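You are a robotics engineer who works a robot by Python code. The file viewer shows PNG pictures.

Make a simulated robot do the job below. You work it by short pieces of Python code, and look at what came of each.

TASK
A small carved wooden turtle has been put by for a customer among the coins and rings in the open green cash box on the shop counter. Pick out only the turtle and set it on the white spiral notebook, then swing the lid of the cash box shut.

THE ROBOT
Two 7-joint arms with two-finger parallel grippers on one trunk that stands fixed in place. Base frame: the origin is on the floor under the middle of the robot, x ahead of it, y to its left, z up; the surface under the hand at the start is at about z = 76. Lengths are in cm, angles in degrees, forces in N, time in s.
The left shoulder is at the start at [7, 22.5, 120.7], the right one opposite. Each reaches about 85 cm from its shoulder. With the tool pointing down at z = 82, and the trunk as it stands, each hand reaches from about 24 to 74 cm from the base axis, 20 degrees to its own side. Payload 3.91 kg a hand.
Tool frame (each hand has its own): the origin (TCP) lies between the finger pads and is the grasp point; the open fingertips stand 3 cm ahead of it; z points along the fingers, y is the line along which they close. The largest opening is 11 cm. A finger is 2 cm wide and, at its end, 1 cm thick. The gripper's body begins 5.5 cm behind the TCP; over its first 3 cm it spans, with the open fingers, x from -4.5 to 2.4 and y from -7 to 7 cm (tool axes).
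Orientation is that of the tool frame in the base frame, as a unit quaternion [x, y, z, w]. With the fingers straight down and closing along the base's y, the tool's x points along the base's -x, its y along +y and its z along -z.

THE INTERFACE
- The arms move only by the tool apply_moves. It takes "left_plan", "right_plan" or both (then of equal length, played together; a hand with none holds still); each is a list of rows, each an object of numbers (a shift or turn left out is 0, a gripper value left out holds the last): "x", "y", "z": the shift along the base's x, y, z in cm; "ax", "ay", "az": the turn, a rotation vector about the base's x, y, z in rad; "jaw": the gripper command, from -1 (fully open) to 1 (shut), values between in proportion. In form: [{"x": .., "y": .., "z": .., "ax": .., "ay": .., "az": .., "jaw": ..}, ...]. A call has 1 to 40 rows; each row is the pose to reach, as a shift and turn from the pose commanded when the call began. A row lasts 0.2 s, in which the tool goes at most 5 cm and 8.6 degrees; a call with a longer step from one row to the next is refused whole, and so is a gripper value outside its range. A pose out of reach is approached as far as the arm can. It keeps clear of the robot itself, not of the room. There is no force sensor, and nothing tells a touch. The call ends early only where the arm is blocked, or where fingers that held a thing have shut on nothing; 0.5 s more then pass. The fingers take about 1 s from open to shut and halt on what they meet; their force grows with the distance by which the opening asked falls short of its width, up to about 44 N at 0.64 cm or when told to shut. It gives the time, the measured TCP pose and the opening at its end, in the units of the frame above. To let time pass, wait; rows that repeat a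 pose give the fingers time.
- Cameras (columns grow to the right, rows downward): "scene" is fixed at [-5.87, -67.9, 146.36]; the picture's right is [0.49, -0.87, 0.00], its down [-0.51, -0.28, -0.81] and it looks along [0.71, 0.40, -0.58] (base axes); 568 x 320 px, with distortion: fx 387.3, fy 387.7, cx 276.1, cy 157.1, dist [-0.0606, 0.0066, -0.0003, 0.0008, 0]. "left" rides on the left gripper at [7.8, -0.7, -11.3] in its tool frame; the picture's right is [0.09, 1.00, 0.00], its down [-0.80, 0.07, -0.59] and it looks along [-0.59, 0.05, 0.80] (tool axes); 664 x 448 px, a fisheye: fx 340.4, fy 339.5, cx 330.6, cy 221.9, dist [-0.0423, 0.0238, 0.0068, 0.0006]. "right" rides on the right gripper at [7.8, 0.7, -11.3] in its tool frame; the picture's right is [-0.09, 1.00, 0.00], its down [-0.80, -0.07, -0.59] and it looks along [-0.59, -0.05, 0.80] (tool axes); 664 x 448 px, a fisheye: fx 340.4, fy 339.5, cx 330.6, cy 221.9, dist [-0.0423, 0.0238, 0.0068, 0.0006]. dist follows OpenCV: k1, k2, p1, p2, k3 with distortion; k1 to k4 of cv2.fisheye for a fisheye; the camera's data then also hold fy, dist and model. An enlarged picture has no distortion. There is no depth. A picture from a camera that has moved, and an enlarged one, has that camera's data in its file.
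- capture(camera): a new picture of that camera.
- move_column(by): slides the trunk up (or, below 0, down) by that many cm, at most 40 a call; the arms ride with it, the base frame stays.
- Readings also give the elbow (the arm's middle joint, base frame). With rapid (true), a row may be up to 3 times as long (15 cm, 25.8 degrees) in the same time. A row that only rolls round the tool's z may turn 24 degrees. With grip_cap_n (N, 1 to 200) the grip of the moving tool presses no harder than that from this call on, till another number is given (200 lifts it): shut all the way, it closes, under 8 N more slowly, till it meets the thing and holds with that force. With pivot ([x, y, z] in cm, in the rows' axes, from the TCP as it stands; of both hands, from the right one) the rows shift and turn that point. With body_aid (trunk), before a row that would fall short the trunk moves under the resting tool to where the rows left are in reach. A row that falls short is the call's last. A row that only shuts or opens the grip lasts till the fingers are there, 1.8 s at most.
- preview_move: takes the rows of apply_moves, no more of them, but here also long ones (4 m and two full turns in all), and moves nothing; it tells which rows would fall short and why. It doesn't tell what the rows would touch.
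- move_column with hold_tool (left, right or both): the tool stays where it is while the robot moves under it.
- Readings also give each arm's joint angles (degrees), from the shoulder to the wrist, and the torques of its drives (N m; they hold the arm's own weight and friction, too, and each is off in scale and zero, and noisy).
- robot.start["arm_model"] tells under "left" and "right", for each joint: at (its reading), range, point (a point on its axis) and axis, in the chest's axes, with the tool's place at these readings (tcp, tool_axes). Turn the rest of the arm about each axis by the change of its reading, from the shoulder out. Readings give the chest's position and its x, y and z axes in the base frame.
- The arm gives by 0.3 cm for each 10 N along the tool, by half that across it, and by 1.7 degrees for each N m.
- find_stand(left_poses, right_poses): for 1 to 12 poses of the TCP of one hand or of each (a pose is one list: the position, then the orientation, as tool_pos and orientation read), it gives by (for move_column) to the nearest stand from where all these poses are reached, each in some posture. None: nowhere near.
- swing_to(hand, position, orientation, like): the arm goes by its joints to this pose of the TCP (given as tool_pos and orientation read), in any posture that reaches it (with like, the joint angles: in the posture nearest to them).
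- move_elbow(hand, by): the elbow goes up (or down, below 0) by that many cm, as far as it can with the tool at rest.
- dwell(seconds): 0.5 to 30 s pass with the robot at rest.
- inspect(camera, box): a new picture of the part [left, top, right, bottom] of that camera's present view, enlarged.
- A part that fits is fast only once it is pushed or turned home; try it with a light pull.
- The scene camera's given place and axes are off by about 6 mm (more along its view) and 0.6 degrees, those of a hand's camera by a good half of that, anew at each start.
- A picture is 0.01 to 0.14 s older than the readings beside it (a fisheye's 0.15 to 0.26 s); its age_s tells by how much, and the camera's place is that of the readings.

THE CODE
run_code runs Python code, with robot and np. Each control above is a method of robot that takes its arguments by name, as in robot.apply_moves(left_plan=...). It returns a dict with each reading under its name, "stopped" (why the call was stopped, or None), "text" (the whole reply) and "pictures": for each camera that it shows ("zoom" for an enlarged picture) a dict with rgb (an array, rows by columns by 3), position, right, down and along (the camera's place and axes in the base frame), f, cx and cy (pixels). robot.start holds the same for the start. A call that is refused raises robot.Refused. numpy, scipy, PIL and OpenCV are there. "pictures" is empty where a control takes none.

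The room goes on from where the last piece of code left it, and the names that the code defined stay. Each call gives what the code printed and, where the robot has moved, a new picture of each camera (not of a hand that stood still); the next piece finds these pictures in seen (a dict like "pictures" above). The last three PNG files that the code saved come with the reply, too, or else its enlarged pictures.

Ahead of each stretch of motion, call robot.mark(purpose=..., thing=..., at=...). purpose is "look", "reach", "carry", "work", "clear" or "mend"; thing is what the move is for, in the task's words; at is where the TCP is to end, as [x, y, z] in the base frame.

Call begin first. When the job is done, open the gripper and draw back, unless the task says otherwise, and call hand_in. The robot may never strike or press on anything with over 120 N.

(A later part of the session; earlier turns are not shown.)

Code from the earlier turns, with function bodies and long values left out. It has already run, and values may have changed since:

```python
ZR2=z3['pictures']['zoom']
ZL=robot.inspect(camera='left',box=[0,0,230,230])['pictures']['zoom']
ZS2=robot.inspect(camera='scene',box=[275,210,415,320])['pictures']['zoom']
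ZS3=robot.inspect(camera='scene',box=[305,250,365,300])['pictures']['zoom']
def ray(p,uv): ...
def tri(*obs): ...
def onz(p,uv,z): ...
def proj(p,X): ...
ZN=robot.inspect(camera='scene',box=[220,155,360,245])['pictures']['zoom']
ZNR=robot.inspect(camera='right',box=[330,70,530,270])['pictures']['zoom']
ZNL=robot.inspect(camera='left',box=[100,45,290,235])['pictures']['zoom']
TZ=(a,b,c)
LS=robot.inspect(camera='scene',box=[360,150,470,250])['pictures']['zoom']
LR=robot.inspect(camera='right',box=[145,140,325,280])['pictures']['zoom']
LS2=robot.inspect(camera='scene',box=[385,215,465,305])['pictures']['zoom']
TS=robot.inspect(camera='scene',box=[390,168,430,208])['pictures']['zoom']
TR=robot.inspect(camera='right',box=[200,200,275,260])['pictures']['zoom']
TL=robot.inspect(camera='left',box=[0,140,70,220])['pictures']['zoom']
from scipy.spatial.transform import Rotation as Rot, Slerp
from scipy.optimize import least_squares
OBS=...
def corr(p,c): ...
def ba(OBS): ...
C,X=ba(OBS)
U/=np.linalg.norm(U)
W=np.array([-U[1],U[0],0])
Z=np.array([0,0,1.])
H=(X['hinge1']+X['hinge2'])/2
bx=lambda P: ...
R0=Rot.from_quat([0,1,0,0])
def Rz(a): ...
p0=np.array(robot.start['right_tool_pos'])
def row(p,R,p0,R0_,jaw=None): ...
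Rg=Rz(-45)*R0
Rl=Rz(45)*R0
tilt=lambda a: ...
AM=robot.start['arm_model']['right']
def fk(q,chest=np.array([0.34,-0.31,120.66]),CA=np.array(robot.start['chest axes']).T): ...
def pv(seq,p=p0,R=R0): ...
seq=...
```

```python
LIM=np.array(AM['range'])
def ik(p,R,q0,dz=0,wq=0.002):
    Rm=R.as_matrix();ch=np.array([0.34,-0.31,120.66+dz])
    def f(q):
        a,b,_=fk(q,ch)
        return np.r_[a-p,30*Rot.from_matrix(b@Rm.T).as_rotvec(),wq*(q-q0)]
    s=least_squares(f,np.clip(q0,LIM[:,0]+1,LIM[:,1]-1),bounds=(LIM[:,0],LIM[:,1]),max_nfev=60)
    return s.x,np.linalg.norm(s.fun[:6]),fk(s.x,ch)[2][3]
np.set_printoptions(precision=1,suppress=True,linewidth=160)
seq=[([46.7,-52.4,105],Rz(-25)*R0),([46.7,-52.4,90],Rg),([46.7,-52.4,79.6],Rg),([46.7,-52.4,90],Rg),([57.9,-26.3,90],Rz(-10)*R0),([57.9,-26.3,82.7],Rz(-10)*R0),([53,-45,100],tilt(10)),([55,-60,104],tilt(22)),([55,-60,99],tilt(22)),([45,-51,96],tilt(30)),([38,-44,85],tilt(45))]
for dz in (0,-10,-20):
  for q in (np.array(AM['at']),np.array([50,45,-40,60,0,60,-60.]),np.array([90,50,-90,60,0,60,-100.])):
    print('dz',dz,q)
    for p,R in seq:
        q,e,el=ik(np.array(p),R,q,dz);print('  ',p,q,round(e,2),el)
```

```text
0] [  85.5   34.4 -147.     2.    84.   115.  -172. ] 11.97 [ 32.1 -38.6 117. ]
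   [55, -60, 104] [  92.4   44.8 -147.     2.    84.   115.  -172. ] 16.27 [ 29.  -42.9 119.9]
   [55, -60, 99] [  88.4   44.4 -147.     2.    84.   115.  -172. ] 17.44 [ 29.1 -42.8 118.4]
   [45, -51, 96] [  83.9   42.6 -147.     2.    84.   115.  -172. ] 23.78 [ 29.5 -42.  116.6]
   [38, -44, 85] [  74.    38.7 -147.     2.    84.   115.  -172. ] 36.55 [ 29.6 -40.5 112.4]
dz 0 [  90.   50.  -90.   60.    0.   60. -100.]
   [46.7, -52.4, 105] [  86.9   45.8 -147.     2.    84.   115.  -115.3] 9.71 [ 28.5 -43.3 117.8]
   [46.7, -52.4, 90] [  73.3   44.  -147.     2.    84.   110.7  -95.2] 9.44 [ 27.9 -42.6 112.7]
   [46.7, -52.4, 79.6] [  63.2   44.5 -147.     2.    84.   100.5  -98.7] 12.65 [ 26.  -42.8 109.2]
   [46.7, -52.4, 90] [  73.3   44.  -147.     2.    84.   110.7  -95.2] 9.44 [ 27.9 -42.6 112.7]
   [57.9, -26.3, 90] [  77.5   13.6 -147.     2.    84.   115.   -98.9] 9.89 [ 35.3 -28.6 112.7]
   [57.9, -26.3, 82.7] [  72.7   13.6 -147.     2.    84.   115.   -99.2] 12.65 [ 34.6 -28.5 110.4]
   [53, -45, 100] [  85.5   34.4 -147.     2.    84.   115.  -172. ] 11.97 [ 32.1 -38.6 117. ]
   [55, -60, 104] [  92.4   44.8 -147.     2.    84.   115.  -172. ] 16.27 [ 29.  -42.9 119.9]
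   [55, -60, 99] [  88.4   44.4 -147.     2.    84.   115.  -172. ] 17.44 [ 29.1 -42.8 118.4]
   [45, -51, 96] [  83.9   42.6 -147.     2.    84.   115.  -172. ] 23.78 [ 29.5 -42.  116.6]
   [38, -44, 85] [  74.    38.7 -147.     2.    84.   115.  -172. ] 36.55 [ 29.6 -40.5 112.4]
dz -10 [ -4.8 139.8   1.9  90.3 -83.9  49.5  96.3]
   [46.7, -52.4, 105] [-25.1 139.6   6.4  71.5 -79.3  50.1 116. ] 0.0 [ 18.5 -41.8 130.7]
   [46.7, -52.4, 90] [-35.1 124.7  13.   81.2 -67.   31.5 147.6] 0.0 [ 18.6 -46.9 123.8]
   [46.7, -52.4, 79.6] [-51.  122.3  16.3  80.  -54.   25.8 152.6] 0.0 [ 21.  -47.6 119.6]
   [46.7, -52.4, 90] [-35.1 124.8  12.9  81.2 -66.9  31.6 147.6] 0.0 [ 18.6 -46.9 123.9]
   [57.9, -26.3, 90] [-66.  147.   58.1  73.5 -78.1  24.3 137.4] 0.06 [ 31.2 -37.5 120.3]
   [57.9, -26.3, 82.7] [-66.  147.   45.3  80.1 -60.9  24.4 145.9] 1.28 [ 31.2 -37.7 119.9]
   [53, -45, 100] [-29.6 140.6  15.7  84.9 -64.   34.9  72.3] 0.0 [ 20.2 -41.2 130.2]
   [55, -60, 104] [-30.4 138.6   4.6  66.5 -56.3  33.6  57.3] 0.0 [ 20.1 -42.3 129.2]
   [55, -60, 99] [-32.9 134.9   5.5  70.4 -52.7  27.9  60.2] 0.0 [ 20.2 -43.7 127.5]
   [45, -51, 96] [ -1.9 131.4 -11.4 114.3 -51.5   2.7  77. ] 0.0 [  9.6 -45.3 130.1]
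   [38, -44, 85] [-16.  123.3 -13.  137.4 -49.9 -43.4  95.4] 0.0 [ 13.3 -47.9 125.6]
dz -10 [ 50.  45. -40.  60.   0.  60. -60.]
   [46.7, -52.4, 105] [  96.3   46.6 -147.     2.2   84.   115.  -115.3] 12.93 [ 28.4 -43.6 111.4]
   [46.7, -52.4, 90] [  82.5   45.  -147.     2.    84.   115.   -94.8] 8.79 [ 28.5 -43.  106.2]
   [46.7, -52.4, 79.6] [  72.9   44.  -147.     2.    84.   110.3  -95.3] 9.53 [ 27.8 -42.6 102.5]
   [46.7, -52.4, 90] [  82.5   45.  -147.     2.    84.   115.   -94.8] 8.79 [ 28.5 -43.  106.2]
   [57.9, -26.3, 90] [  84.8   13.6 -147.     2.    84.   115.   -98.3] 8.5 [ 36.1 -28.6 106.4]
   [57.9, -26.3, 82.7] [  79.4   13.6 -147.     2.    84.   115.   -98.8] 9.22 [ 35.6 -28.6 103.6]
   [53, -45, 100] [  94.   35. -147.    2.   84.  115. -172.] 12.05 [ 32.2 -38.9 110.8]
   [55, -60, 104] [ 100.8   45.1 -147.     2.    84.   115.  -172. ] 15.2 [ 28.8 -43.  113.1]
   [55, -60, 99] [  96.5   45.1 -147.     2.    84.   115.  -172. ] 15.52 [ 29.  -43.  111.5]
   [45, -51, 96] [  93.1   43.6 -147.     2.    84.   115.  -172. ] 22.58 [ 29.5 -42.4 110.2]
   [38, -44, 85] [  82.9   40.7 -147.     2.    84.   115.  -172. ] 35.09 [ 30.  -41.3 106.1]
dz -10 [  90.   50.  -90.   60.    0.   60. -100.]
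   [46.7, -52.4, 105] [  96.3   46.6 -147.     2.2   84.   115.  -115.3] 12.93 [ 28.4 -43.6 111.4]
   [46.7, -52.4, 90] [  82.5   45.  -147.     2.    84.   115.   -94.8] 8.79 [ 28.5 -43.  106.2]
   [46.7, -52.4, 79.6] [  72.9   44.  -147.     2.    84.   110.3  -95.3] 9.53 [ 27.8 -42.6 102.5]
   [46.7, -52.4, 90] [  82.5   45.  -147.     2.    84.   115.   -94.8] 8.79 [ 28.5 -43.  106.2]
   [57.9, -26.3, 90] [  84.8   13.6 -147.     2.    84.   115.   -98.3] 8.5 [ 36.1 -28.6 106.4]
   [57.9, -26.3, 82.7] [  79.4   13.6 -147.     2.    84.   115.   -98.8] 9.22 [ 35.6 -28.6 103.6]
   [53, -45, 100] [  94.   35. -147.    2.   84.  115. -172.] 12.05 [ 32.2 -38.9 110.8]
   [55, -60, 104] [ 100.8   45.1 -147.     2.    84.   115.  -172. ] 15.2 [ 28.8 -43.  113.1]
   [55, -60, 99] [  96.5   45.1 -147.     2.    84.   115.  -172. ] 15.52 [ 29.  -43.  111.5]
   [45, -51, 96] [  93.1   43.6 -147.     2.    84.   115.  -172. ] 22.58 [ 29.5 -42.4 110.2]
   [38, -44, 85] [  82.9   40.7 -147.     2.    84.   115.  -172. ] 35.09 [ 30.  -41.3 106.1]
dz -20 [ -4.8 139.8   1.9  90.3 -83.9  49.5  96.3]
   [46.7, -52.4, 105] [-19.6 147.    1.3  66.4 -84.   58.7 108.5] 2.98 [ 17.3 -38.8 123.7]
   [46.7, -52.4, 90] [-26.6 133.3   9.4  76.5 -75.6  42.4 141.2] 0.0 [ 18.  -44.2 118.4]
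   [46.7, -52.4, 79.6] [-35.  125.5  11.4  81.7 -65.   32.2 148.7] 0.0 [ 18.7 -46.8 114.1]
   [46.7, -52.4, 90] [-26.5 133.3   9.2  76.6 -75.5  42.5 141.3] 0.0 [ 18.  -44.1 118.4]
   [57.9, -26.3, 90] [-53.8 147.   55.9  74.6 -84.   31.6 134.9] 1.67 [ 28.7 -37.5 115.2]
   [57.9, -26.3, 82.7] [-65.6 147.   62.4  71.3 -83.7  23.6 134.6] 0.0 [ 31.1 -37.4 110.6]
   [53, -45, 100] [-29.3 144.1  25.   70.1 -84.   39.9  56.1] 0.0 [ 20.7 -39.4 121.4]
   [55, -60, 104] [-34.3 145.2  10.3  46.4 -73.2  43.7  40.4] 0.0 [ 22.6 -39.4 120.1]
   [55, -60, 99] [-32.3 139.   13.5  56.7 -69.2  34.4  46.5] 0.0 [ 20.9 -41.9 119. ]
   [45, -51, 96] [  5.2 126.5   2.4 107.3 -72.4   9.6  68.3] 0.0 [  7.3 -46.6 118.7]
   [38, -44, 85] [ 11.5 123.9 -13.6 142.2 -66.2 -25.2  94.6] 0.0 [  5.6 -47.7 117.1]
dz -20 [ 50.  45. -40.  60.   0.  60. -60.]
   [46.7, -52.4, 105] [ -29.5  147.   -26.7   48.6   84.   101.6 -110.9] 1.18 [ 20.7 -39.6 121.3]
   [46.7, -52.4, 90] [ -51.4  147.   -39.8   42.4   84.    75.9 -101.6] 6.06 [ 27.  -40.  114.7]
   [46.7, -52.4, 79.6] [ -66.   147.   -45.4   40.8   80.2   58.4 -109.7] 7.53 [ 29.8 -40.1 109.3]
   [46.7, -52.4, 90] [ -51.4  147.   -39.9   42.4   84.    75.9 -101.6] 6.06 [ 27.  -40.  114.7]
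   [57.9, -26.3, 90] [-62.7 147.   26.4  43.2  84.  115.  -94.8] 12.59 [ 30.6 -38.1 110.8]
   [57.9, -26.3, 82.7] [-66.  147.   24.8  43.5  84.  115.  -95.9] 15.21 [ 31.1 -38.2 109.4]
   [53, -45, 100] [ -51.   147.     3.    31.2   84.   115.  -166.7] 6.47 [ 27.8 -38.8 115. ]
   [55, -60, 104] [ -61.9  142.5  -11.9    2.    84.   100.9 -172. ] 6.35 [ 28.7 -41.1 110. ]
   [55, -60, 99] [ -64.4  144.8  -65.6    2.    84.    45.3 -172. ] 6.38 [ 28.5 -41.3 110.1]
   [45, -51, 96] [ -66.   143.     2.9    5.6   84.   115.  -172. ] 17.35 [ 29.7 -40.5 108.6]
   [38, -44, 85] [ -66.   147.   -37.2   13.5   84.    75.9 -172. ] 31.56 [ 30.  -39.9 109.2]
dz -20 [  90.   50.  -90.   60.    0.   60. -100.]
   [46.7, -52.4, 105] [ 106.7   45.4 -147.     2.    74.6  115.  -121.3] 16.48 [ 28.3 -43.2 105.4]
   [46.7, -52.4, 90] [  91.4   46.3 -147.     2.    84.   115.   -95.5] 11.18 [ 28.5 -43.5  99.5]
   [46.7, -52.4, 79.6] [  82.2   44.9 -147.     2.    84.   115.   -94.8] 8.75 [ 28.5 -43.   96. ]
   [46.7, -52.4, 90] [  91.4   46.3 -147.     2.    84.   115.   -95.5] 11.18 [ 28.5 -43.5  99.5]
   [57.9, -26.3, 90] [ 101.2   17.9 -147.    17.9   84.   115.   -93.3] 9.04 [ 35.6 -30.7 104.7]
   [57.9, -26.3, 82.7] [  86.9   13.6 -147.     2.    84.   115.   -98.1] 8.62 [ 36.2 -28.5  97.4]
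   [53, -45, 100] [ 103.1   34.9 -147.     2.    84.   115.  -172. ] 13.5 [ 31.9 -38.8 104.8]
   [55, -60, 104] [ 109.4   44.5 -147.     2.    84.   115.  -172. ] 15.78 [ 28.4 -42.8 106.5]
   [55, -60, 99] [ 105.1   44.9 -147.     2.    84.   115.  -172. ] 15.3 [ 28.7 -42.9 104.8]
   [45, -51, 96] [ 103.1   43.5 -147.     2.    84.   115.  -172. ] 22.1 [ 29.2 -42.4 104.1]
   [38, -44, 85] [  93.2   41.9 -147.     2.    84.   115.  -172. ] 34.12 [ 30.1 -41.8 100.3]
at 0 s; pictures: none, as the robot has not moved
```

```python
rng=np.random.default_rng(0)
def fam(p,R,dz,n=40):
    out=[]
    for i in range(n):
        q0=rng.uniform(LIM[:,0],LIM[:,1]);q,e,el=ik(np.array(p),R,q0,dz,wq=0.0005)
        if e<0.1: out.append((np.min(np.minimum(q-LIM[:,0],LIM[:,1]-q)),q,el))
    out.sort(key=lambda a:a[1][0])
    res=[]
    for o in out:
        if not res or np.abs(o[1]-res[-1][1]).max()>18: res.append(o)
    return res
import time
t=time.time()
for name,p,R in [('grasp',[46.7,-52.4,79.6],Rg),('pre',[46.7,-52.4,92],Rg),('place',[57.9,-26.3,82.7],Rz(-10)*R0),('lid',[55,-60,99],tilt(22)),('end',[38,-44,85],tilt(45))]:
    print(name)
    for m,q,el in fam(p,R,0,30): print('   ',round(m),q,el)
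print(time.time()-t)
```

```text
grasp
    14 [  20.8   13.3   39.4   75.8  -18.5 -100.6   22. ] [ 18.6 -30.7  94.2]
    13 [  21.3   18.6   21.3   71.3   46.2 -101.6  -27.5] [ 18.9 -32.8  95.1]
    12 [  29.1   16.3   50.3   64.   -69.8 -103.4   63.3] [ 21.9 -32.4  96.5]
    0 [  29.1   23.7   10.    57.6   84.  -105.2  -59.7] [ 22.  -34.9  97.8]
    0 [ 39.2  58.9 -34.8  57.6 -84.  -24.4 120.3] [ 18.6 -47.7 109. ]
    6 [ 49.7  63.5 -56.4  60.3 -78.5 -12.7 125.3] [ 19.  -48.7 111.9]
    0 [  66.3    4.3   83.    57.6   84.   -24.4 -104.1] [ 34.3 -26.8 109. ]
    13 [ 66.9  66.1 -85.3  63.5 -71.1  -0.9 131.8] [ 19.9 -49.2 115.4]
    13 [  81.     6.   107.9   63.5   70.9   -0.6 -115.8] [ 36.1 -27.6 115.4]
    11 [  98.7   15.3  136.2   71.6   44.9   21.8 -137.5] [ 35.4 -31.8 123.6]
    4 [ 101.3   60.2 -142.6   70.2  -50.5   18.6  149.1] [ 22.9 -48.  122.2]
    1 [ 104.2   20.6  145.8   74.1   32.1   27.  -147.6] [ 34.2 -34.1 125.9]
pre
    0 [-42.6 140.1 -11.   86.2 -25.1  37.8 172. ] [ 23.8 -42.1 136.1]
    0 [  95.4   71.5 -101.9   72.8  -84.     3.6  136.3] [ 18.3 -50.4 121.3]
    12 [ 101.8    4.1  110.2   76.8   72.1   16.2 -126.4] [ 36.3 -26.6 126.1]
    3 [ 103.9   70.7 -114.    73.9  -80.8    7.3  137.8] [ 18.4 -50.3 122.7]
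    10 [ 118.    67.7 -135.2   76.2  -73.9   14.5  141.5] [ 18.8 -49.8 125.4]
place
    11 [  27.5    2.3    2.7   76.3    3.2 -103.9    3.5] [ 22.6 -23.8  95. ]
    11 [  28.9   -0.5   11.6   74.8  -24.9 -104.4   24.2] [ 23.2 -22.7  95.4]
    10 [  29.1    5.    -5.9   74.1   30.  -104.6  -16.4] [ 23.2 -25.   95.5]
    10 [  29.3   -0.8   12.9   74.2  -29.  -104.6   27.2] [ 23.4 -22.6  95.5]
    9 [  32.3   -2.2   19.    70.5  -48.1 -106.    41.8] [ 24.6 -22.   96.3]
    0 [ 70.3  33.1 -75.2  57.1 -84.  -15.8 121. ] [ 31.8 -37.3 112.3]
    17 [  89.7   32.  -114.9   64.6  -67.    10.2  134.8] [ 33.3 -36.9 119.7]
    5 [ 100.4  -17.7  137.4   69.9   50.3   23.4 -136.4] [ 35.7 -14.7 124.5]
lid
    18 [-48.2 121.9  24.8  70.  -56.2  11.3  54.8] [ 20.5 -47.6 130.4]
    14 [-42.1 133.3   2.   74.2 -38.7  21.7  69. ] [ 22.3 -44.3 134.7]
    16 [ 35.4  26.   27.7  77.7  -2.5 -98.8 -79.2] [ 23.8 -36.5 100.1]
    16 [  36.1   28.2   19.2   75.8   28.5  -99.1 -103. ] [ 23.9 -37.3 100.7]
    16 [ 38.3  25.4  34.6  75.  -33.7 -99.3 -55.2] [ 24.7 -36.5 100.8]
    15 [  38.6   30.    13.3   72.1   48.1  -99.8 -118.6] [ 24.5 -38.  101.8]
    15 [  43.9   27.1   38.6   67.7  -63.4 -100.5  -30.9] [ 26.2 -37.3 102.9]
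    1 [  47.6   32.8    2.6   59.7   83.  -101.6 -149.2] [ 26.9 -38.9 105.2]
    0 [ 71.   66.1 -52.2  59.3 -84.  -29.2  29.9] [ 20.2 -49.3 117.4]
    0 [ 79.1   7.1  65.2  59.3  84.  -29.2 167.8] [ 36.1 -28.1 115.9]
    5 [ 87.8  68.6 -79.9  61.8 -78.8 -17.7  34.8] [ 19.7 -49.8 120.5]
    11 [ 92.6   4.4  87.7  64.3  72.8  -7.3 157.4] [ 36.7 -26.8 122.1]
    0 [ 128.2   60.9 -147.    68.7  -60.4    7.7   51.2] [ 20.2 -48.2 129. ]
    0 [131.2  22.  147.   77.6   9.2  28.7 105.8] [ 28.7 -34.8 137.5]
end
    13 [-53.   70.8  18.2 127.3 -18.9 -65.   26.1] [  0.7 -51.1 113.6]
    17 [-45.5 113.3  -1.5 126.6 -33.8 -57.   81.7] [ 16.8 -50.1 127.5]
    17 [-39.8  37.5  10.  127.4  15.5 -65.5 -36.4] [ -6.6 -41.1 101.3]
    17 [-32.9  19.2  10.1 126.9  28.5 -62.7 -66.5] [ -6.7 -32.7  95.9]
    17 [-27.3  96.5 -13.7 126.7 -31.9 -60.7  62.5] [ 10.  -52.4 122.4]
    17 [-24.8  -1.3  15.3 126.6  33.7 -58.2 -93.4] [ -3.9 -22.4  92.6]
    17 [ 31.1  92.5 -70.4 126.8 -30.2 -61.8  55.3] [  7.8 -52.6 120.5]
    17 [  67.2   92.7 -106.   126.8  -29.6  -62.1   53.2] [  7.2 -52.6 120. ]
    10 [  98.7   94.4 -136.8  126.9  -28.6  -62.6   49.8] [  6.2 -52.6 119.1]
7.2203450202941895
at 0 s; pictures: none, as the robot has not moved
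```

```python
NA=X['nb2']-X['nb1'];NA[2]=0;print(np.linalg.norm(NA));NA/=np.linalg.norm(NA);NB=X['nb3']-X['nb1'];NB[2]=0;print(np.linalg.norm(NB));NB/=np.linalg.norm(NB)
nbp=lambda a,b:X['nb1']+a*NA+b*NB
for k in ('pen tip','pen end'): print(k,(X[k]-X['nb1'])@NA,(X[k]-X['nb1'])@NB)
def lean(a): return Rot.from_rotvec(-U*np.radians(a))
def tcp(tip,R): return np.array(tip,float)-3*R.as_matrix()[:,2]
tt=np.array([46.8,-52.4,76.6])
for ln in (0,10,20):
  for (a,b) in ((9,5.2),(6.5,5.5),(5,6.5)):
    for yaw in (45,90):
        G=lean(ln)*Rg;Pq=Rz(yaw)*G;n=nbp(a,b)+[0,0,.4]
        seq=[(tcp(tt+[0,0,10],G),G),(tcp(tt,G),G),(tcp(tt+[0,0,9],G),G),(tcp(n+[0,0,6],Pq),Pq),(tcp(n,Pq),Pq),(tcp(n+[0,0,6],Pq),Pq),([52,-48,102],tilt(20)),([55,-60,104],tilt(22)),([55,-60,99],tilt(22)),([45,-51,96],tilt(30)),([38,-44,85],tilt(45))]
        print(ln,(a,b),n,yaw,pv(seq)[:150])
```

```text
18.834922835296453
26.967290532533962
pen tip 8.823831303520379 9.038180708211383
pen end 7.138848621648539 23.111834378673677
0 (9, 5.2) [ 57.5 -26.4  79.6] 45 right hand would fall short: row 4, 5, 6 (row 4: joint 1, 2 at its end (1 is at the shoulder); short by 3.4 cm and 5.0 degrees; another posture of the
0 (9, 5.2) [ 57.5 -26.4  79.6] 90 right hand would fall short: row 4, 5, 6 (row 4: joint 1, 2 at its end (1 is at the shoulder); short by 4.2 cm and 13.0 degrees; another posture of th
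0 (6.5, 5.5) [ 55.8 -28.2  79.6] 45 right hand would fall short: row 5, 6 (row 5: joint 1, 2 at its end (1 is at the shoulder); short by 6.1 cm and 0.0 degrees; another posture of the ar
0 (6.5, 5.5) [ 55.8 -28.2  79.6] 90 right hand would fall short: row 4, 5, 6 (row 4: joint 1, 2 at its end (1 is at the shoulder); short by 0.9 cm and 3.0 degrees; another posture of the
0 (5, 6.5) [ 55.2 -30.   79.6] 45 right hand would fall short: row 5, 6 (row 5: joint 1, 2 at its end (1 is at the shoulder); short by 4.5 cm and 0.0 degrees; another posture of the ar
0 (5, 6.5) [ 55.2 -30.   79.6] 90 right hand would fall short: row 5, 6 (row 5: joint 1, 2 at its end (1 is at the shoulder); short by 4.9 cm and 0.0 degrees; another posture of the ar
10 (9, 5.2) [ 57.5 -26.4  79.6] 45 right hand would fall short: row 5, 6 (row 5: joint 1, 2 at its end (1 is at the shoulder); short by 4.1 cm and 0.0 degrees; another posture of the ar
10 (9, 5.2) [ 57.5 -26.4  79.6] 90 right hand would fall short: row 5, 6 (row 5: joint 1, 2 at its end (1 is at the shoulder); short by 3.5 cm and 0.0 degrees; another posture of the ar
10 (6.5, 5.5) [ 55.8 -28.2  79.6] 45 right hand would fall short: row 5 (row 5: joint 1, 2 at its end (1 is at the shoulder); short by 1.4 cm and 0.0 degrees; another posture of the arm r
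10 (6.5, 5.5) [ 55.8 -28.2  79.6] 90 right hand would fall short: row 5 (row 5: joint 1, 2 at its end (1 is at the shoulder); short by 0.9 cm and 0.0 degrees; another posture of the arm r
10 (5, 6.5) [ 55.2 -30.   79.6] 45 every row is in reach
10 (5, 6.5) [ 55.2 -30.   79.6] 90 every row is in reach
20 (9, 5.2) [ 57.5 -26.4  79.6] 45 right hand would fall short: row 5 (row 5: joint 1, 2 at its end (1 is at the shoulder); short by 1.1 cm and 0.0 degrees; another posture of the arm r
20 (9, 5.2) [ 57.5 -26.4  79.6] 90 right hand would fall short: row 5 (row 5: joint 1, 2 at its end (1 is at the shoulder); short by 0.3 cm and 0.0 degrees; another posture of the arm r
20 (6.5, 5.5) [ 55.8 -28.2  79.6] 45 every row is in reach
20 (6.5, 5.5) [ 55.8 -28.2  79.6] 90 every row is in reach
20 (5, 6.5) [ 55.2 -30.   79.6] 45 every row is in reach
20 (5, 6.5) [ 55.2 -30.   79.6] 90 every row is in reach
at 0 s; pictures: scene
```

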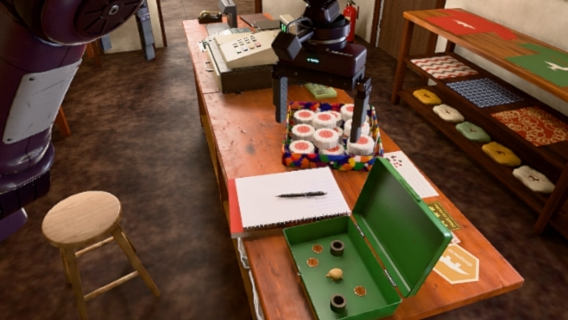

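```python
np.set_printoptions(precision=2,suppress=True,linewidth=160)
from scipy.interpolate import PchipInterpolator
CMD={'p':p0.copy(),'R':Rot.from_quat(robot.start['right_orientation']),'j':-1.0}
def path(wps,vmax=3.5,wmax=7.0,nmin=3):
    P=np.array([CMD['p']]+[w[0] for w in wps],float);Rs=Rot.concatenate([CMD['R']]+[w[1] for w in wps])
    J=[CMD['j']]
    for w in wps:J.append(w[2] if len(w)>2 else J[-1])
    d=[max(np.linalg.norm(P[i+1]-P[i])/vmax,np.degrees((Rs[i+1]*Rs[i].inv()).magnitude())/wmax,1e-3) for i in range(len(wps))]
    s=np.r_[0,np.cumsum(d)];f=PchipInterpolator(s,P);sl=Slerp(s,Rs)
    n=max(nmin,int(np.ceil(s[-1]))+2)
    while True:
        k=np.arange(n);v=np.minimum(1,np.minimum((k+1)/3,(n-k-.4)/3.5));ss=np.minimum(np.cumsum(v)/v.sum()*s[-1],s[-1])
        out=[(f(x),sl(x),float(np.interp(x,s,J))) for x in ss]
        pp=[(CMD['p'],CMD['R'])]+out
        if all(np.linalg.norm(b[0]-a[0])<min(4.9,vmax*1.25) and np.degrees((b[1]*a[1].inv()).magnitude())<8.3 for a,b in zip(pp,pp[1:])):return out
        n+=1
def rows(out): return [row(p,R,CMD['p'],CMD['R'],j) for p,R,j in out]
def chk(out): return robot.preview_move(right_plan=rows(out))['text'].split('\n')[0]
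def go(out,**kw):
    r=robot.apply_moves(right_plan=rows(out),**kw)
    if r['stopped'] is None: CMD.update(p=np.array(out[-1][0]),R=out[-1][1],j=out[-1][2])
    else: print('STOPPED',r['stopped'])
    print(r['text']);print('cmd',CMD['p'],CMD['R'].as_quat().round(3).tolist())
    return r
G=lean(12)*Rg;gz=G.as_matrix()[:,2]
tt=np.array([46.8,-52.4,76.55])
n=nbp(5.2,6.3)+[0,0,.4];Pq=Rz(70)*G
print(pv([(tcp(tt-7*gz,G),G),(tcp(tt,G),G),(tcp(tt+[0,0,9],G),G),(tcp(n+[0,0,6],Pq),Pq),(tcp(n-[0,0,.5],Pq),Pq),(tcp(n+[0,0,6],Pq),Pq)]))
pre=tcp(tt-6*gz,G)
out=path([(pre,G,0.0)]);c=chk(out);print(len(out),c)
if c.startswith('every'):
    robot.mark(purpose='reach',thing='wooden turtle',at=[float(v) for v in tcp(tt,G)])
    r=go(out)
```

```text
every row is in reach
12 every row is in reach
clock: 3.5
left_tool_pos: [44.11, -5.48, 122.41]
left_orientation: [-0.001, 1.0, 0.001, -0.001]
left_gripper_width: 10.98
left_joint angles: [162.9, -7.4, -135.9, 86.7, -25.5, 74.3, -160.5]
left_joint torques: [10.21, 6.18, 1.58, -7.67, -0.16, 0.11, -0.02]
left_elbow: [16.97, 17.26, 148.67]
right_tool_pos: [45.38, -50.63, 85.47]
right_orientation: [0.381, 0.919, -0.04, 0.096]
right_gripper_width: 5.52
right_joint angles: [-46.7, 117.0, 10.8, 95.3, -45.5, 3.2, 160.4]
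right_joint torques: [11.8, 8.71, 6.92, -2.2, 0.04, -0.3, 0.16]
right_elbow: [18.64, -49.2, 128.83]
right joints allow a turn about the tool's z of: [20.0, -350.0]
trunk travel left (down, up): [-70.2, 23.8]
chest position: [0.37, -0.35, 120.69]
chest axes: [[1.0, 0.0, -0.0034], [0.0, 1.0, 0.0024], [0.0034, -0.0024, 1.0]]
cmd [ 45.47 -51.08  85.35] [0.381, 0.919, -0.04, 0.097]
at 4 s; pictures: scene, right
```

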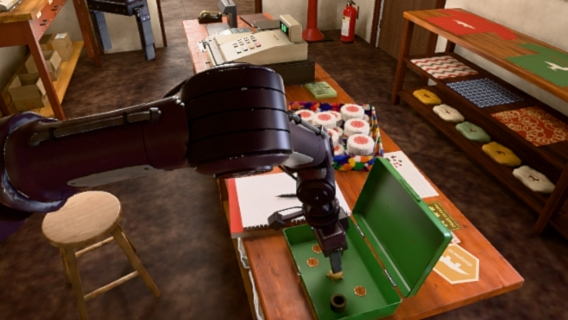

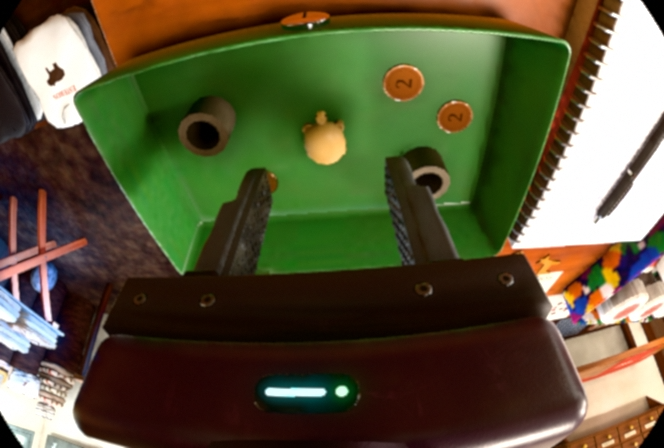

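```python
r1=r
cp=robot.capture(camera='right');print(cp.keys(),cp['text'])
P1=cp['pictures']['right'];print({a:b for a,b in P1.items() if a!='rgb'})
A1=robot.inspect(camera='right',box=[170,0,490,230])['pictures']['zoom']
A2=robot.inspect(camera='right',box=[235,80,420,265])['pictures']['zoom']
A3=robot.inspect(camera='scene',box=[300,235,375,300])['pictures']['zoom']
for p in (A1,A2,A3): print(p['rgb'].shape,p['f'],p['cx'],p['cy'],p['position'])
for k in ('turtle','head','coinB','coinC','ring1','ring2'): print(k,proj(A1,X[k]),proj(A2,X[k]))
print(fk(r1['right_joint angles'],np.array(r1['chest position']),np.array(r1['chest axes']).T)[0])
```

```text
dict_keys(['stopped', 'text', 'taken', 'pictures']) taken
{'position': array([ 38.79, -42.93,  94.89]), 'right': array([0.77, 0.64, 0.02]), 'down': array([ 0.42, -0.52,  0.75]), 'along': array([ 0.49, -0.57, -0.66]), 'f': 340.4, 'cx': 330.6, 'cy': 221.9, 'fy': 339.5, 'dist': array([-0.04,  0.02,  0.01,  0.  ]), 'model': 'fisheye', 'age_s': 0.195}
(664, 664, 3) 533.1 333.3 555.9 [ 38.79 -42.93  94.89]
(664, 664, 3) 1106.7 343.5 514.8 [ 38.79 -42.93  94.89]
(319, 568, 3) 1859.7 -13.8 -374.9 [ -5.87 -67.9  146.36]
turtle [329.07 427.07] [334.72 247.35]
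head [324.44 384.17] [325.1 158.3]
coinB [461.49 319.18] [609.62  23.37]
coinC [547.96 375.19] [789.13 139.65]
ring1 [122.56 405.61] [-93.98 202.8 ]
ring2 [492.57 492.57] [674.15 383.33]
[ 45.09 -50.52  85.68]
at 4 s; pictures: 055_zoom.png, 056_zoom.png, 057_zoom.png
```

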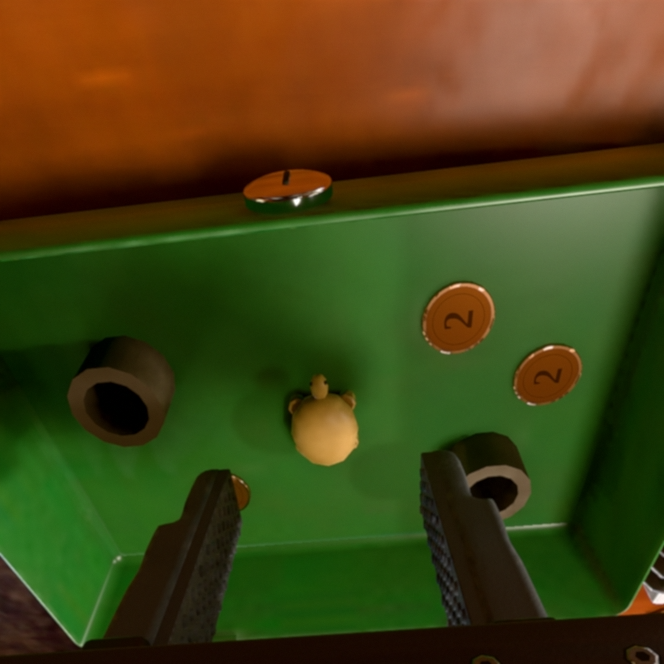

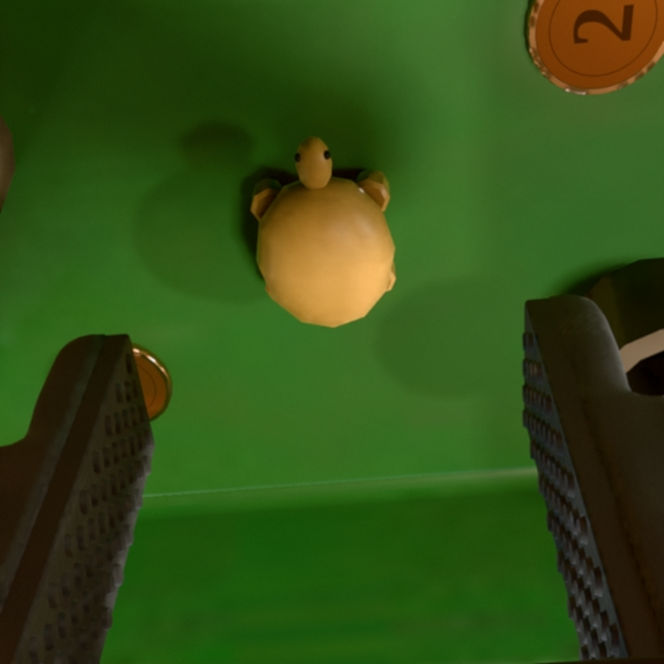

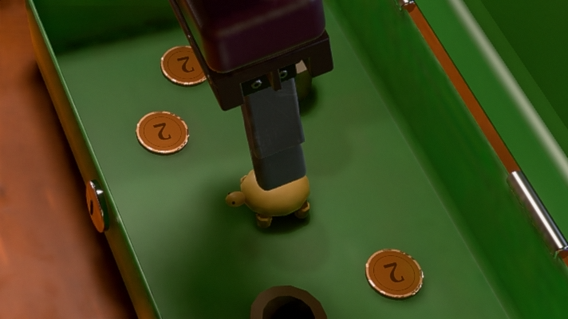

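```python
OBS['turtle'].append(('r',A2,(326,252)));OBS['head'].append(('r',A2,(313.5,163)))
OBS['coinB'].append(('r',A1,(458.5,318)));OBS['coinC'].append(('r',A1,(547.5,375)))
OBS['ring1'].append(('r',A1,(117,406)));OBS['ring2'].append(('r',A1,(490,493)))
C,X=ba(OBS)
pm=np.array(r1['right_tool_pos']);Rm=Rot.from_quat(r1['right_orientation'])
tl=lambda P:Rm.inv().apply(P-pm)
print('turtle in tool',tl(X['turtle']),'head',tl(X['head']))
for cam in (A2,corr(A2,C['r'])):
  for uv in [(129,334),(526,301),(153,437),(524,410)]:
    o,d=ray(cam,uv);o=tl(o);d=Rm.inv().apply(d);print(uv,o+d*(3-o[2])/d[2])
for x in (-1,0,1):
  for y in (-3.76,-3.3):print(x,y,proj(corr(A3,C['s']),pm+Rm.apply([x,y,3])))
# feet and top of the turtle
for cam,uv in [(TZ[1],(247,270)),(TZ[1],(364,241))]:
    o,d=ray(corr(cam,C['s']),uv);t=(-0.85-(o-X['turtle'])@U)/(d@U);print('foot',o+t*d, bx(o+t*d)-bx(X['turtle']))
```

```text
s [ 0.18 -0.38  0.27] [-0.14 -0.57  0.74]
r [ 0.19 -0.18 -0.18] [-0.29 -0.25  0.15]
l [-0.05 -0.06  0.03] [ 0.13  0.11 -0.14]
turtle [ 46.6  -52.18  77.39] sd [0.13 0.15 0.25] [0.02 0.03 0.01 0.03]
head [ 45.27 -50.84  77.41] sd [0.13 0.15 0.25] [0.02 0.03 0.04 0.04]
coinA [ 45.47 -58.16  76.69] sd [0.14 0.16 0.26] [0.03 0.03 0.04]
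coinB [ 47.64 -46.17  76.69] sd [0.13 0.15 0.26] [0.03 0.04 0.02 0.02]
coinC [ 51.84 -45.46  76.72] sd [0.14 0.15 0.26] [0.02 0.02 0.01 0.03]
ring1 [ 39.85 -55.32  78.72] sd [0.13 0.15 0.24] [0.04 0.01 0.03 0.04]
ring2 [ 53.23 -49.65  78.71] sd [0.14 0.15 0.25] [0.05 0.04 0.03 0.02]
hinge1 [ 47.66 -63.14  81.58] sd [0.14 0.16 0.25] [0.08 0.07 0.05]
hinge2 [ 57.56 -53.2   81.43] sd [0.15 0.16 0.25] [0.05 0.11 0.06]
rivet1 [ 52.46 -65.35  89.01] sd [0.14 0.16 0.24] [0.1  0.06 0.04]
rivet2 [ 59.78 -57.98  89.04] sd [0.14 0.16 0.24] [0.04 0.04 0.02]
nb1 [ 47.01 -28.1   79.48] sd [0.14 0.14 0.27] [0.04 0.01 0.03]
nb2 [ 61.38 -16.11  79.62] sd [0.18 0.16 0.32] [0.04 0.04 0.03]
nb3 [ 64.17 -48.69  79.46] sd [0.16 0.16 0.27] [0.06 0.12 0.07]
pen end [ 67.17 -41.2   80.1 ] sd [0.17 0.16 0.28] [0.07 0.1  0.04]
pen tip [ 59.5  -29.38  80.07] sd [0.16 0.15 0.28] [0.06 0.06]
tabL [ 58.75 -59.46  98.02] sd [0.14 0.15 0.22] [0.03 0.02 0.03]
tabR [ 53.79 -64.21  98.15] sd [0.15 0.16 0.22] [0.1 0.1]
turtle in tool [-0.24 -0.22  8.31] head [ 1.6  -0.23  7.9 ]
(129, 334) [ 0.88 -2.99  3.  ]
(526, 301) [0.89 2.68 3.  ]
(153, 437) [-0.88 -2.98  3.  ]
(524, 410) [-0.89  2.67  3.  ]
(129, 334) [ 1.02 -2.87  3.  ]
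(526, 301) [1.02 2.83 3.  ]
(153, 437) [-0.75 -2.87  3.  ]
(524, 410) [-0.79  2.81  3.  ]
-1 -3.76 [310.05 176.53]
-1 -3.3 [305.57 167.83]
0 -3.76 [287.79 185.19]
0 -3.3 [283.41 176.44]
1 -3.76 [265.47 193.88]
1 -3.3 [261.19 185.08]
foot [ 45.43 -52.21  76.15] [-0.85  0.81 -1.23]
foot [ 46.73 -53.51  76.13] [-0.85 -1.03 -1.26]
at 4 s; pictures: none, as the robot has not moved
```

```python
CMD['p']=pm.copy()   # rows are relative: work from the measured pose
tt=X['turtle']+0.62*gz-0.05*W
gp=tcp(tt,G);print(tt,gp)
robot.mark(purpose='reach',thing='wooden turtle',at=[float(v) for v in gp])
r=go(path([(gp,G,0.0)],vmax=2.0))
r2=r
B1=robot.inspect(camera='right',box=[235,90,420,275])['pictures']['zoom']
B2=robot.inspect(camera='scene',box=[305,250,365,300])['pictures']['zoom']
```

```text
[ 46.73 -52.3   76.78] [ 46.29 -51.86  79.72]
clock: 5.0
left_tool_pos: [44.11, -5.47, 122.42]
left_orientation: [-0.001, 1.0, 0.001, -0.001]
left_gripper_width: 10.98
left_joint angles: [163.0, -7.4, -135.9, 86.8, -25.5, 74.3, -160.5]
left_joint torques: [10.11, 6.63, 1.12, -8.0, -0.19, 0.16, 0.0]
left_elbow: [17.0, 17.47, 148.59]
right_tool_pos: [46.32, -52.06, 79.52]
right_orientation: [0.382, 0.919, -0.041, 0.094]
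right_gripper_width: 5.53
right_joint angles: [-63.3, 120.6, 15.9, 86.6, -36.1, 4.4, 161.4]
right_joint torques: [12.41, 5.59, 5.5, -2.75, 0.15, -0.44, 0.09]
right_elbow: [21.98, -47.93, 126.23]
right joints allow a turn about the tool's z of: [10.0, -360.0]
trunk travel left (down, up): [-70.2, 23.8]
chest position: [0.39, -0.34, 120.69]
chest axes: [[1.0, 0.0, -0.0036], [0.0, 1.0, 0.0024], [0.0036, -0.0024, 1.0]]
cmd [ 46.29 -51.86  79.72] [0.381, 0.919, -0.04, 0.097]
at 5 s; pictures: scene, right, 059_zoom.png, 060_zoom.png
```

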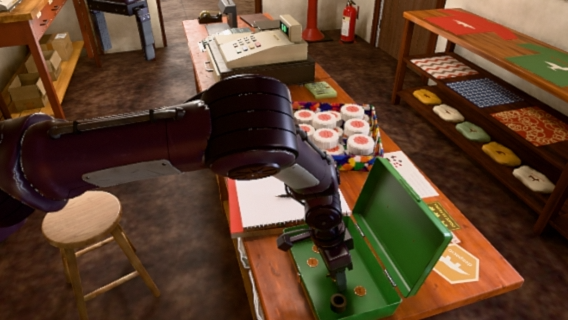

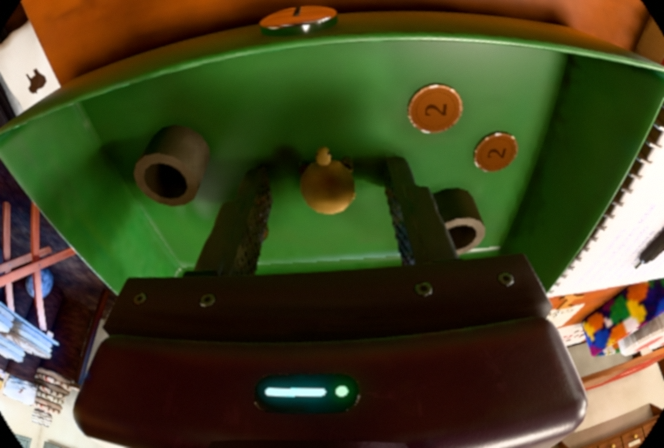

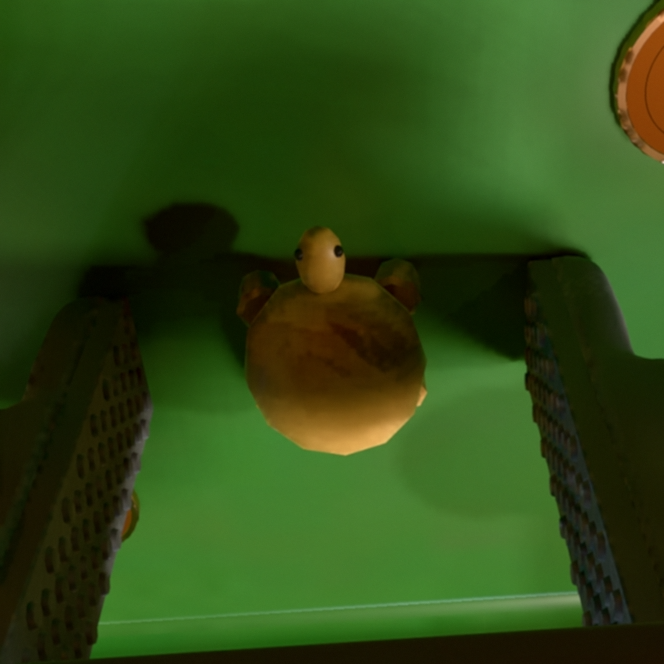

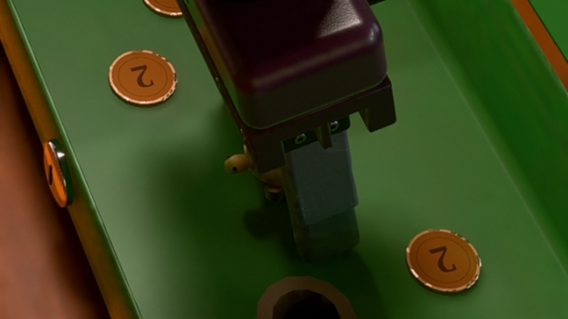

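```python
r=go([(CMD['p'],CMD['R'],1.0)],grip_cap_n=12)
r3=r
B3=robot.inspect(camera='right',box=[235,90,420,275])['pictures']['zoom']
pm=np.array(r3['right_tool_pos']);Rm=Rot.from_quat(r3['right_orientation'])
print(tl(X['turtle']))
```

```text
clock: 7.5
left_tool_pos: [44.07, -5.47, 122.45]
left_orientation: [-0.001, 1.0, 0.001, -0.001]
left_gripper_width: 10.98
left_joint angles: [163.0, -7.4, -135.9, 86.8, -25.5, 74.4, -160.5]
left_joint torques: [9.93, 6.06, 1.16, -7.64, -0.24, 0.13, 0.0]
left_elbow: [17.0, 17.47, 148.59]
right_tool_pos: [46.29, -52.06, 79.46]
right_orientation: [0.381, 0.919, -0.039, 0.095]
right_gripper_width: 2.5
right_joint angles: [-63.3, 120.4, 15.9, 86.4, -36.0, 4.5, 161.2]
right_joint torques: [12.13, 6.53, 5.96, -2.52, 0.18, -0.28, 0.16]
right_elbow: [21.98, -47.93, 126.23]
right joints allow a turn about the tool's z of: [10.0, -360.0]
trunk travel left (down, up): [-70.2, 23.8]
chest position: [0.36, -0.33, 120.69]
chest axes: [[1.0, -0.0001, -0.0033], [0.0001, 1.0, 0.0023], [0.0033, -0.0023, 1.0]]
cmd [ 46.29 -51.86  79.72] [0.381, 0.919, -0.04, 0.097]
[0.13 0.14 2.09]
at 8 s; pictures: scene, right, 063_zoom.png
```

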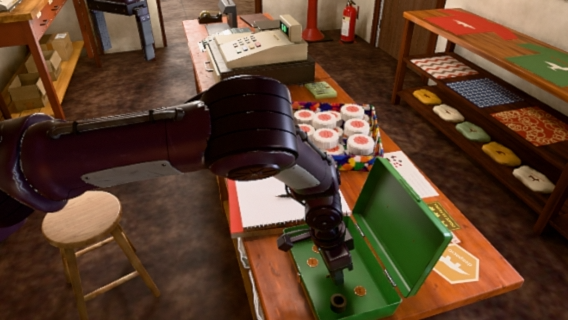

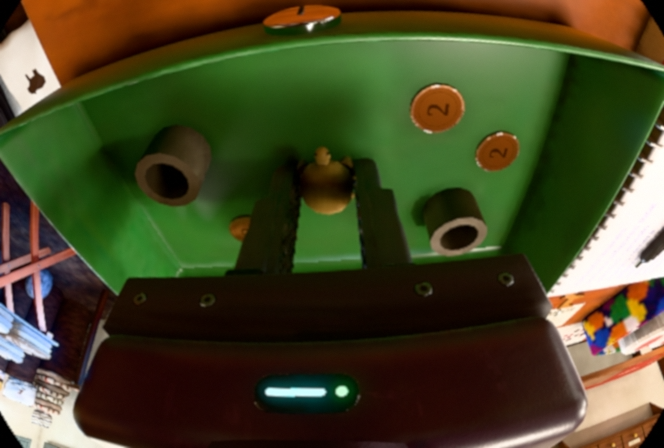

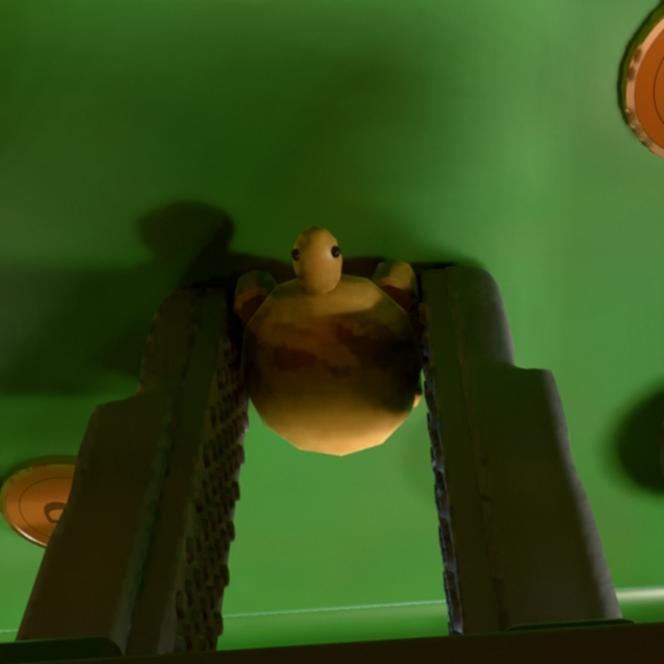

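```python
CMD['p']=pm.copy()
NA=X['nb2']-X['nb1'];NA[2]=0;NA/=np.linalg.norm(NA);NB=X['nb3']-X['nb1'];NB[2]=0;NB/=np.linalg.norm(NB)
def carry(a,b,yaw,h):
    Pq=Rz(yaw)*G;n=nbp(a,b);pl=tcp(n,Pq);pl[2]=82.56
    s=CMD['p'];d=pl-s;d[2]=0
    return path([(s+[0,0,4.5],G),(s+.18*d+[0,0,9],Rz(.18*yaw)*G),(s+.8*d+[0,0,9.5],Rz(.85*yaw)*G),(pl+[0,0,2.5],Pq)]+([(pl+[0,0,h],Pq)] if h<2.5 else [])),pl,Pq
for a,b in ((6.5,5.5),(6,5.5),(5.5,6),(5,6.3),(4.6,6.5)):
    for yaw in (70,90):
        out,pl,Pq=carry(a,b,yaw,-.4);print(a,b,yaw,len(out),pl,chk(out)[:160])
```

```text
6.5 5.5 70 15 [ 54.96 -28.42  82.56] every row is in reach
6.5 5.5 90 17 [ 55.09 -28.6   82.56] every row is in reach
6 5.5 70 15 [ 54.58 -28.74  82.56] every row is in reach
6 5.5 90 17 [ 54.7  -28.92  82.56] every row is in reach
5.5 6 70 15 [ 54.51 -29.45  82.56] every row is in reach
5.5 6 90 17 [ 54.64 -29.63  82.56] every row is in reach
5 6.3 70 15 [ 54.32 -30.    82.56] every row is in reach
5 6.3 90 17 [ 54.45 -30.18  82.56] every row is in reach
4.6 6.5 70 15 [ 54.14 -30.41  82.56] every row is in reach
4.6 6.5 90 17 [ 54.27 -30.59  82.56] every row is in reach
at 8 s; pictures: scene
```

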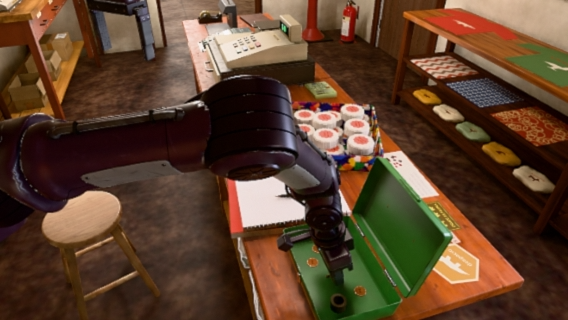

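```python
out,pl,Pq=carry(5.8,5.5,80,2.5);c=chk(out);print(c)
if c.startswith('every'):
    robot.mark(purpose='carry',thing='wooden turtle',at=[float(v) for v in pl])
    r=go(out);r4=r
    D1=robot.inspect(camera='right',box=[130,0,560,290])['pictures']['zoom']
    D2=robot.inspect(camera='right',box=[235,90,420,275])['pictures']['zoom']
    D3=robot.inspect(camera='scene',box=[220,165,330,240])['pictures']['zoom']
```

```text
every row is in reach
clock: 11.0
left_tool_pos: [44.07, -5.48, 122.44]
left_orientation: [-0.001, 1.0, 0.001, -0.001]
left_gripper_width: 10.98
left_joint angles: [163.0, -7.5, -135.8, 86.8, -25.6, 74.3, -160.4]
left_joint torques: [10.07, 6.88, 1.1, -7.97, -0.19, 0.09, 0.0]
left_elbow: [16.96, 17.26, 148.51]
right_tool_pos: [54.4, -29.07, 85.22]
right_orientation: [-0.299, 0.948, 0.034, 0.099]
right_gripper_width: 2.5
right_joint angles: [-61.9, 142.7, 24.0, 93.7, -29.0, 15.3, 110.5]
right_joint torques: [16.11, 2.67, 6.29, -2.67, 0.5, -0.28, 0.15]
right_elbow: [29.32, -39.97, 130.55]
right joints allow a turn about the tool's z of: [60.0, -280.0]
trunk travel left (down, up): [-70.2, 23.8]
chest position: [0.5, -0.22, 120.82]
chest axes: [[1.0, 0.0, -0.004], [0.0, 1.0, 0.0017], [0.004, -0.0017, 1.0]]
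cmd [ 54.48 -28.97  85.06] [-0.299, 0.948, 0.032, 0.1]
at 11 s; pictures: scene, right, 078_zoom.png, 079_zoom.png, 080_zoom.png
```

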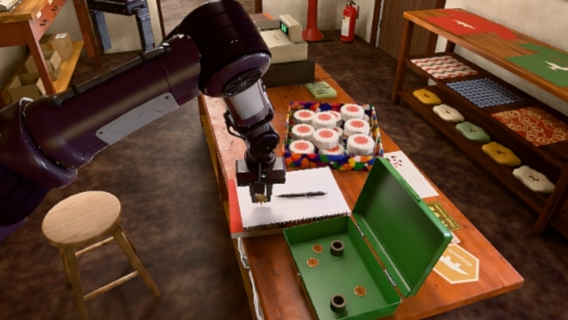

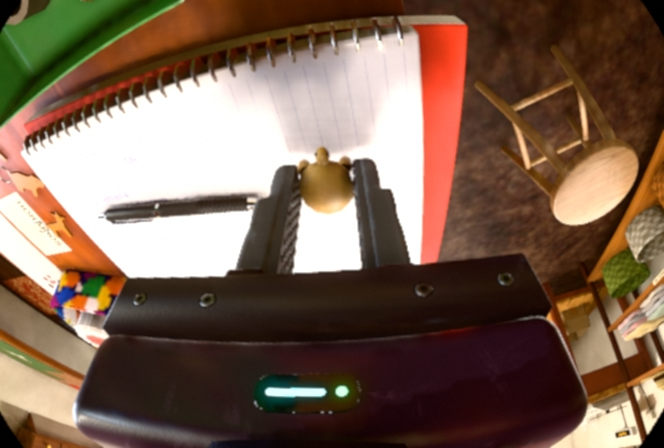

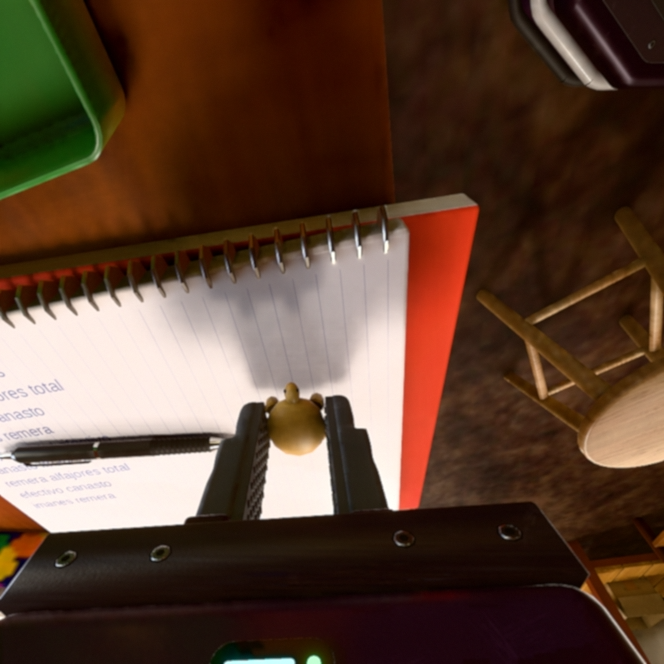

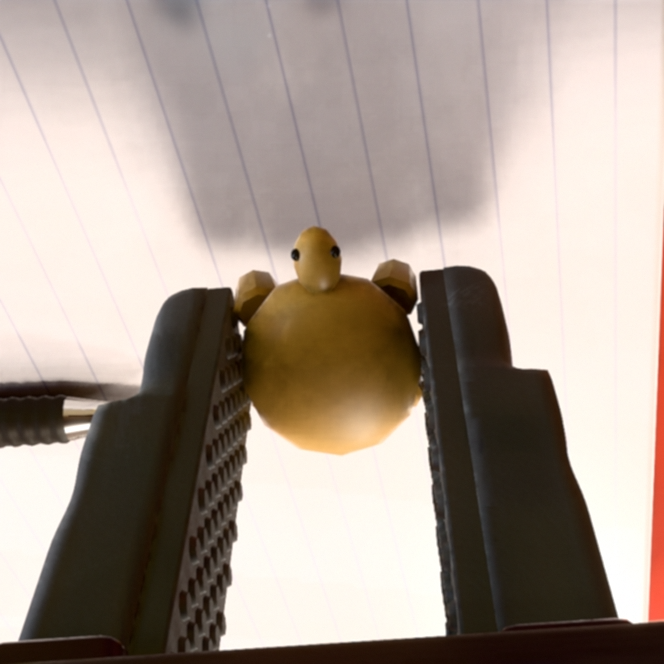

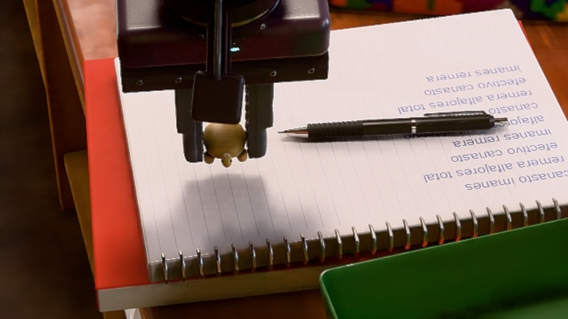

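```python
print(tri((corr(ZN,C['s']),(117,256)),(corr(ZNR,C['r']),(381,139)),(corr(ZNL,C['l']),(382,192)),(corr(D1,C['r']),(410,228))))
out=path([(np.r_[pl[:2],82.58],Pq)],vmax=1.2);c=chk(out);print(c,len(out))
if c.startswith('every'):
    r=go(out);r5=r
    D2=robot.inspect(camera='right',box=[235,90,420,275])['pictures']['zoom']
    D3=robot.inspect(camera='scene',box=[240,190,295,225])['pictures']['zoom']
```

```text
(array([ 46.99, -28.13,  79.48]), array([0.04, 0.05, 0.05, 0.1 ]))
every row is in reach 5
clock: 12.3
left_tool_pos: [44.08, -5.47, 122.44]
left_orientation: [-0.001, 1.0, 0.001, -0.001]
left_gripper_width: 10.98
left_joint angles: [163.0, -7.5, -135.8, 86.8, -25.6, 74.3, -160.4]
left_joint torques: [10.31, 6.97, 1.39, -7.83, -0.25, 0.09, -0.04]
left_elbow: [16.96, 17.26, 148.51]
right_tool_pos: [54.24, -28.84, 82.85]
right_orientation: [-0.299, 0.948, 0.034, 0.099]
right_gripper_width: 2.5
right_joint angles: [-65.8, 143.3, 24.5, 92.0, -27.1, 13.7, 110.4]
right_joint torques: [16.59, 2.32, 5.66, -2.88, 0.45, -0.11, 0.07]
right_elbow: [30.08, -40.06, 129.01]
right joints allow a turn about the tool's z of: [60.0, -280.0]
trunk travel left (down, up): [-70.2, 23.8]
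chest position: [0.5, -0.21, 120.82]
chest axes: [[1.0, 0.0, -0.004], [0.0, 1.0, 0.0017], [0.004, -0.0017, 1.0]]
cmd [ 54.48 -28.97  82.58] [-0.299, 0.948, 0.032, 0.1]
at 12 s; pictures: scene, right, 084_zoom.png, 085_zoom.png
```

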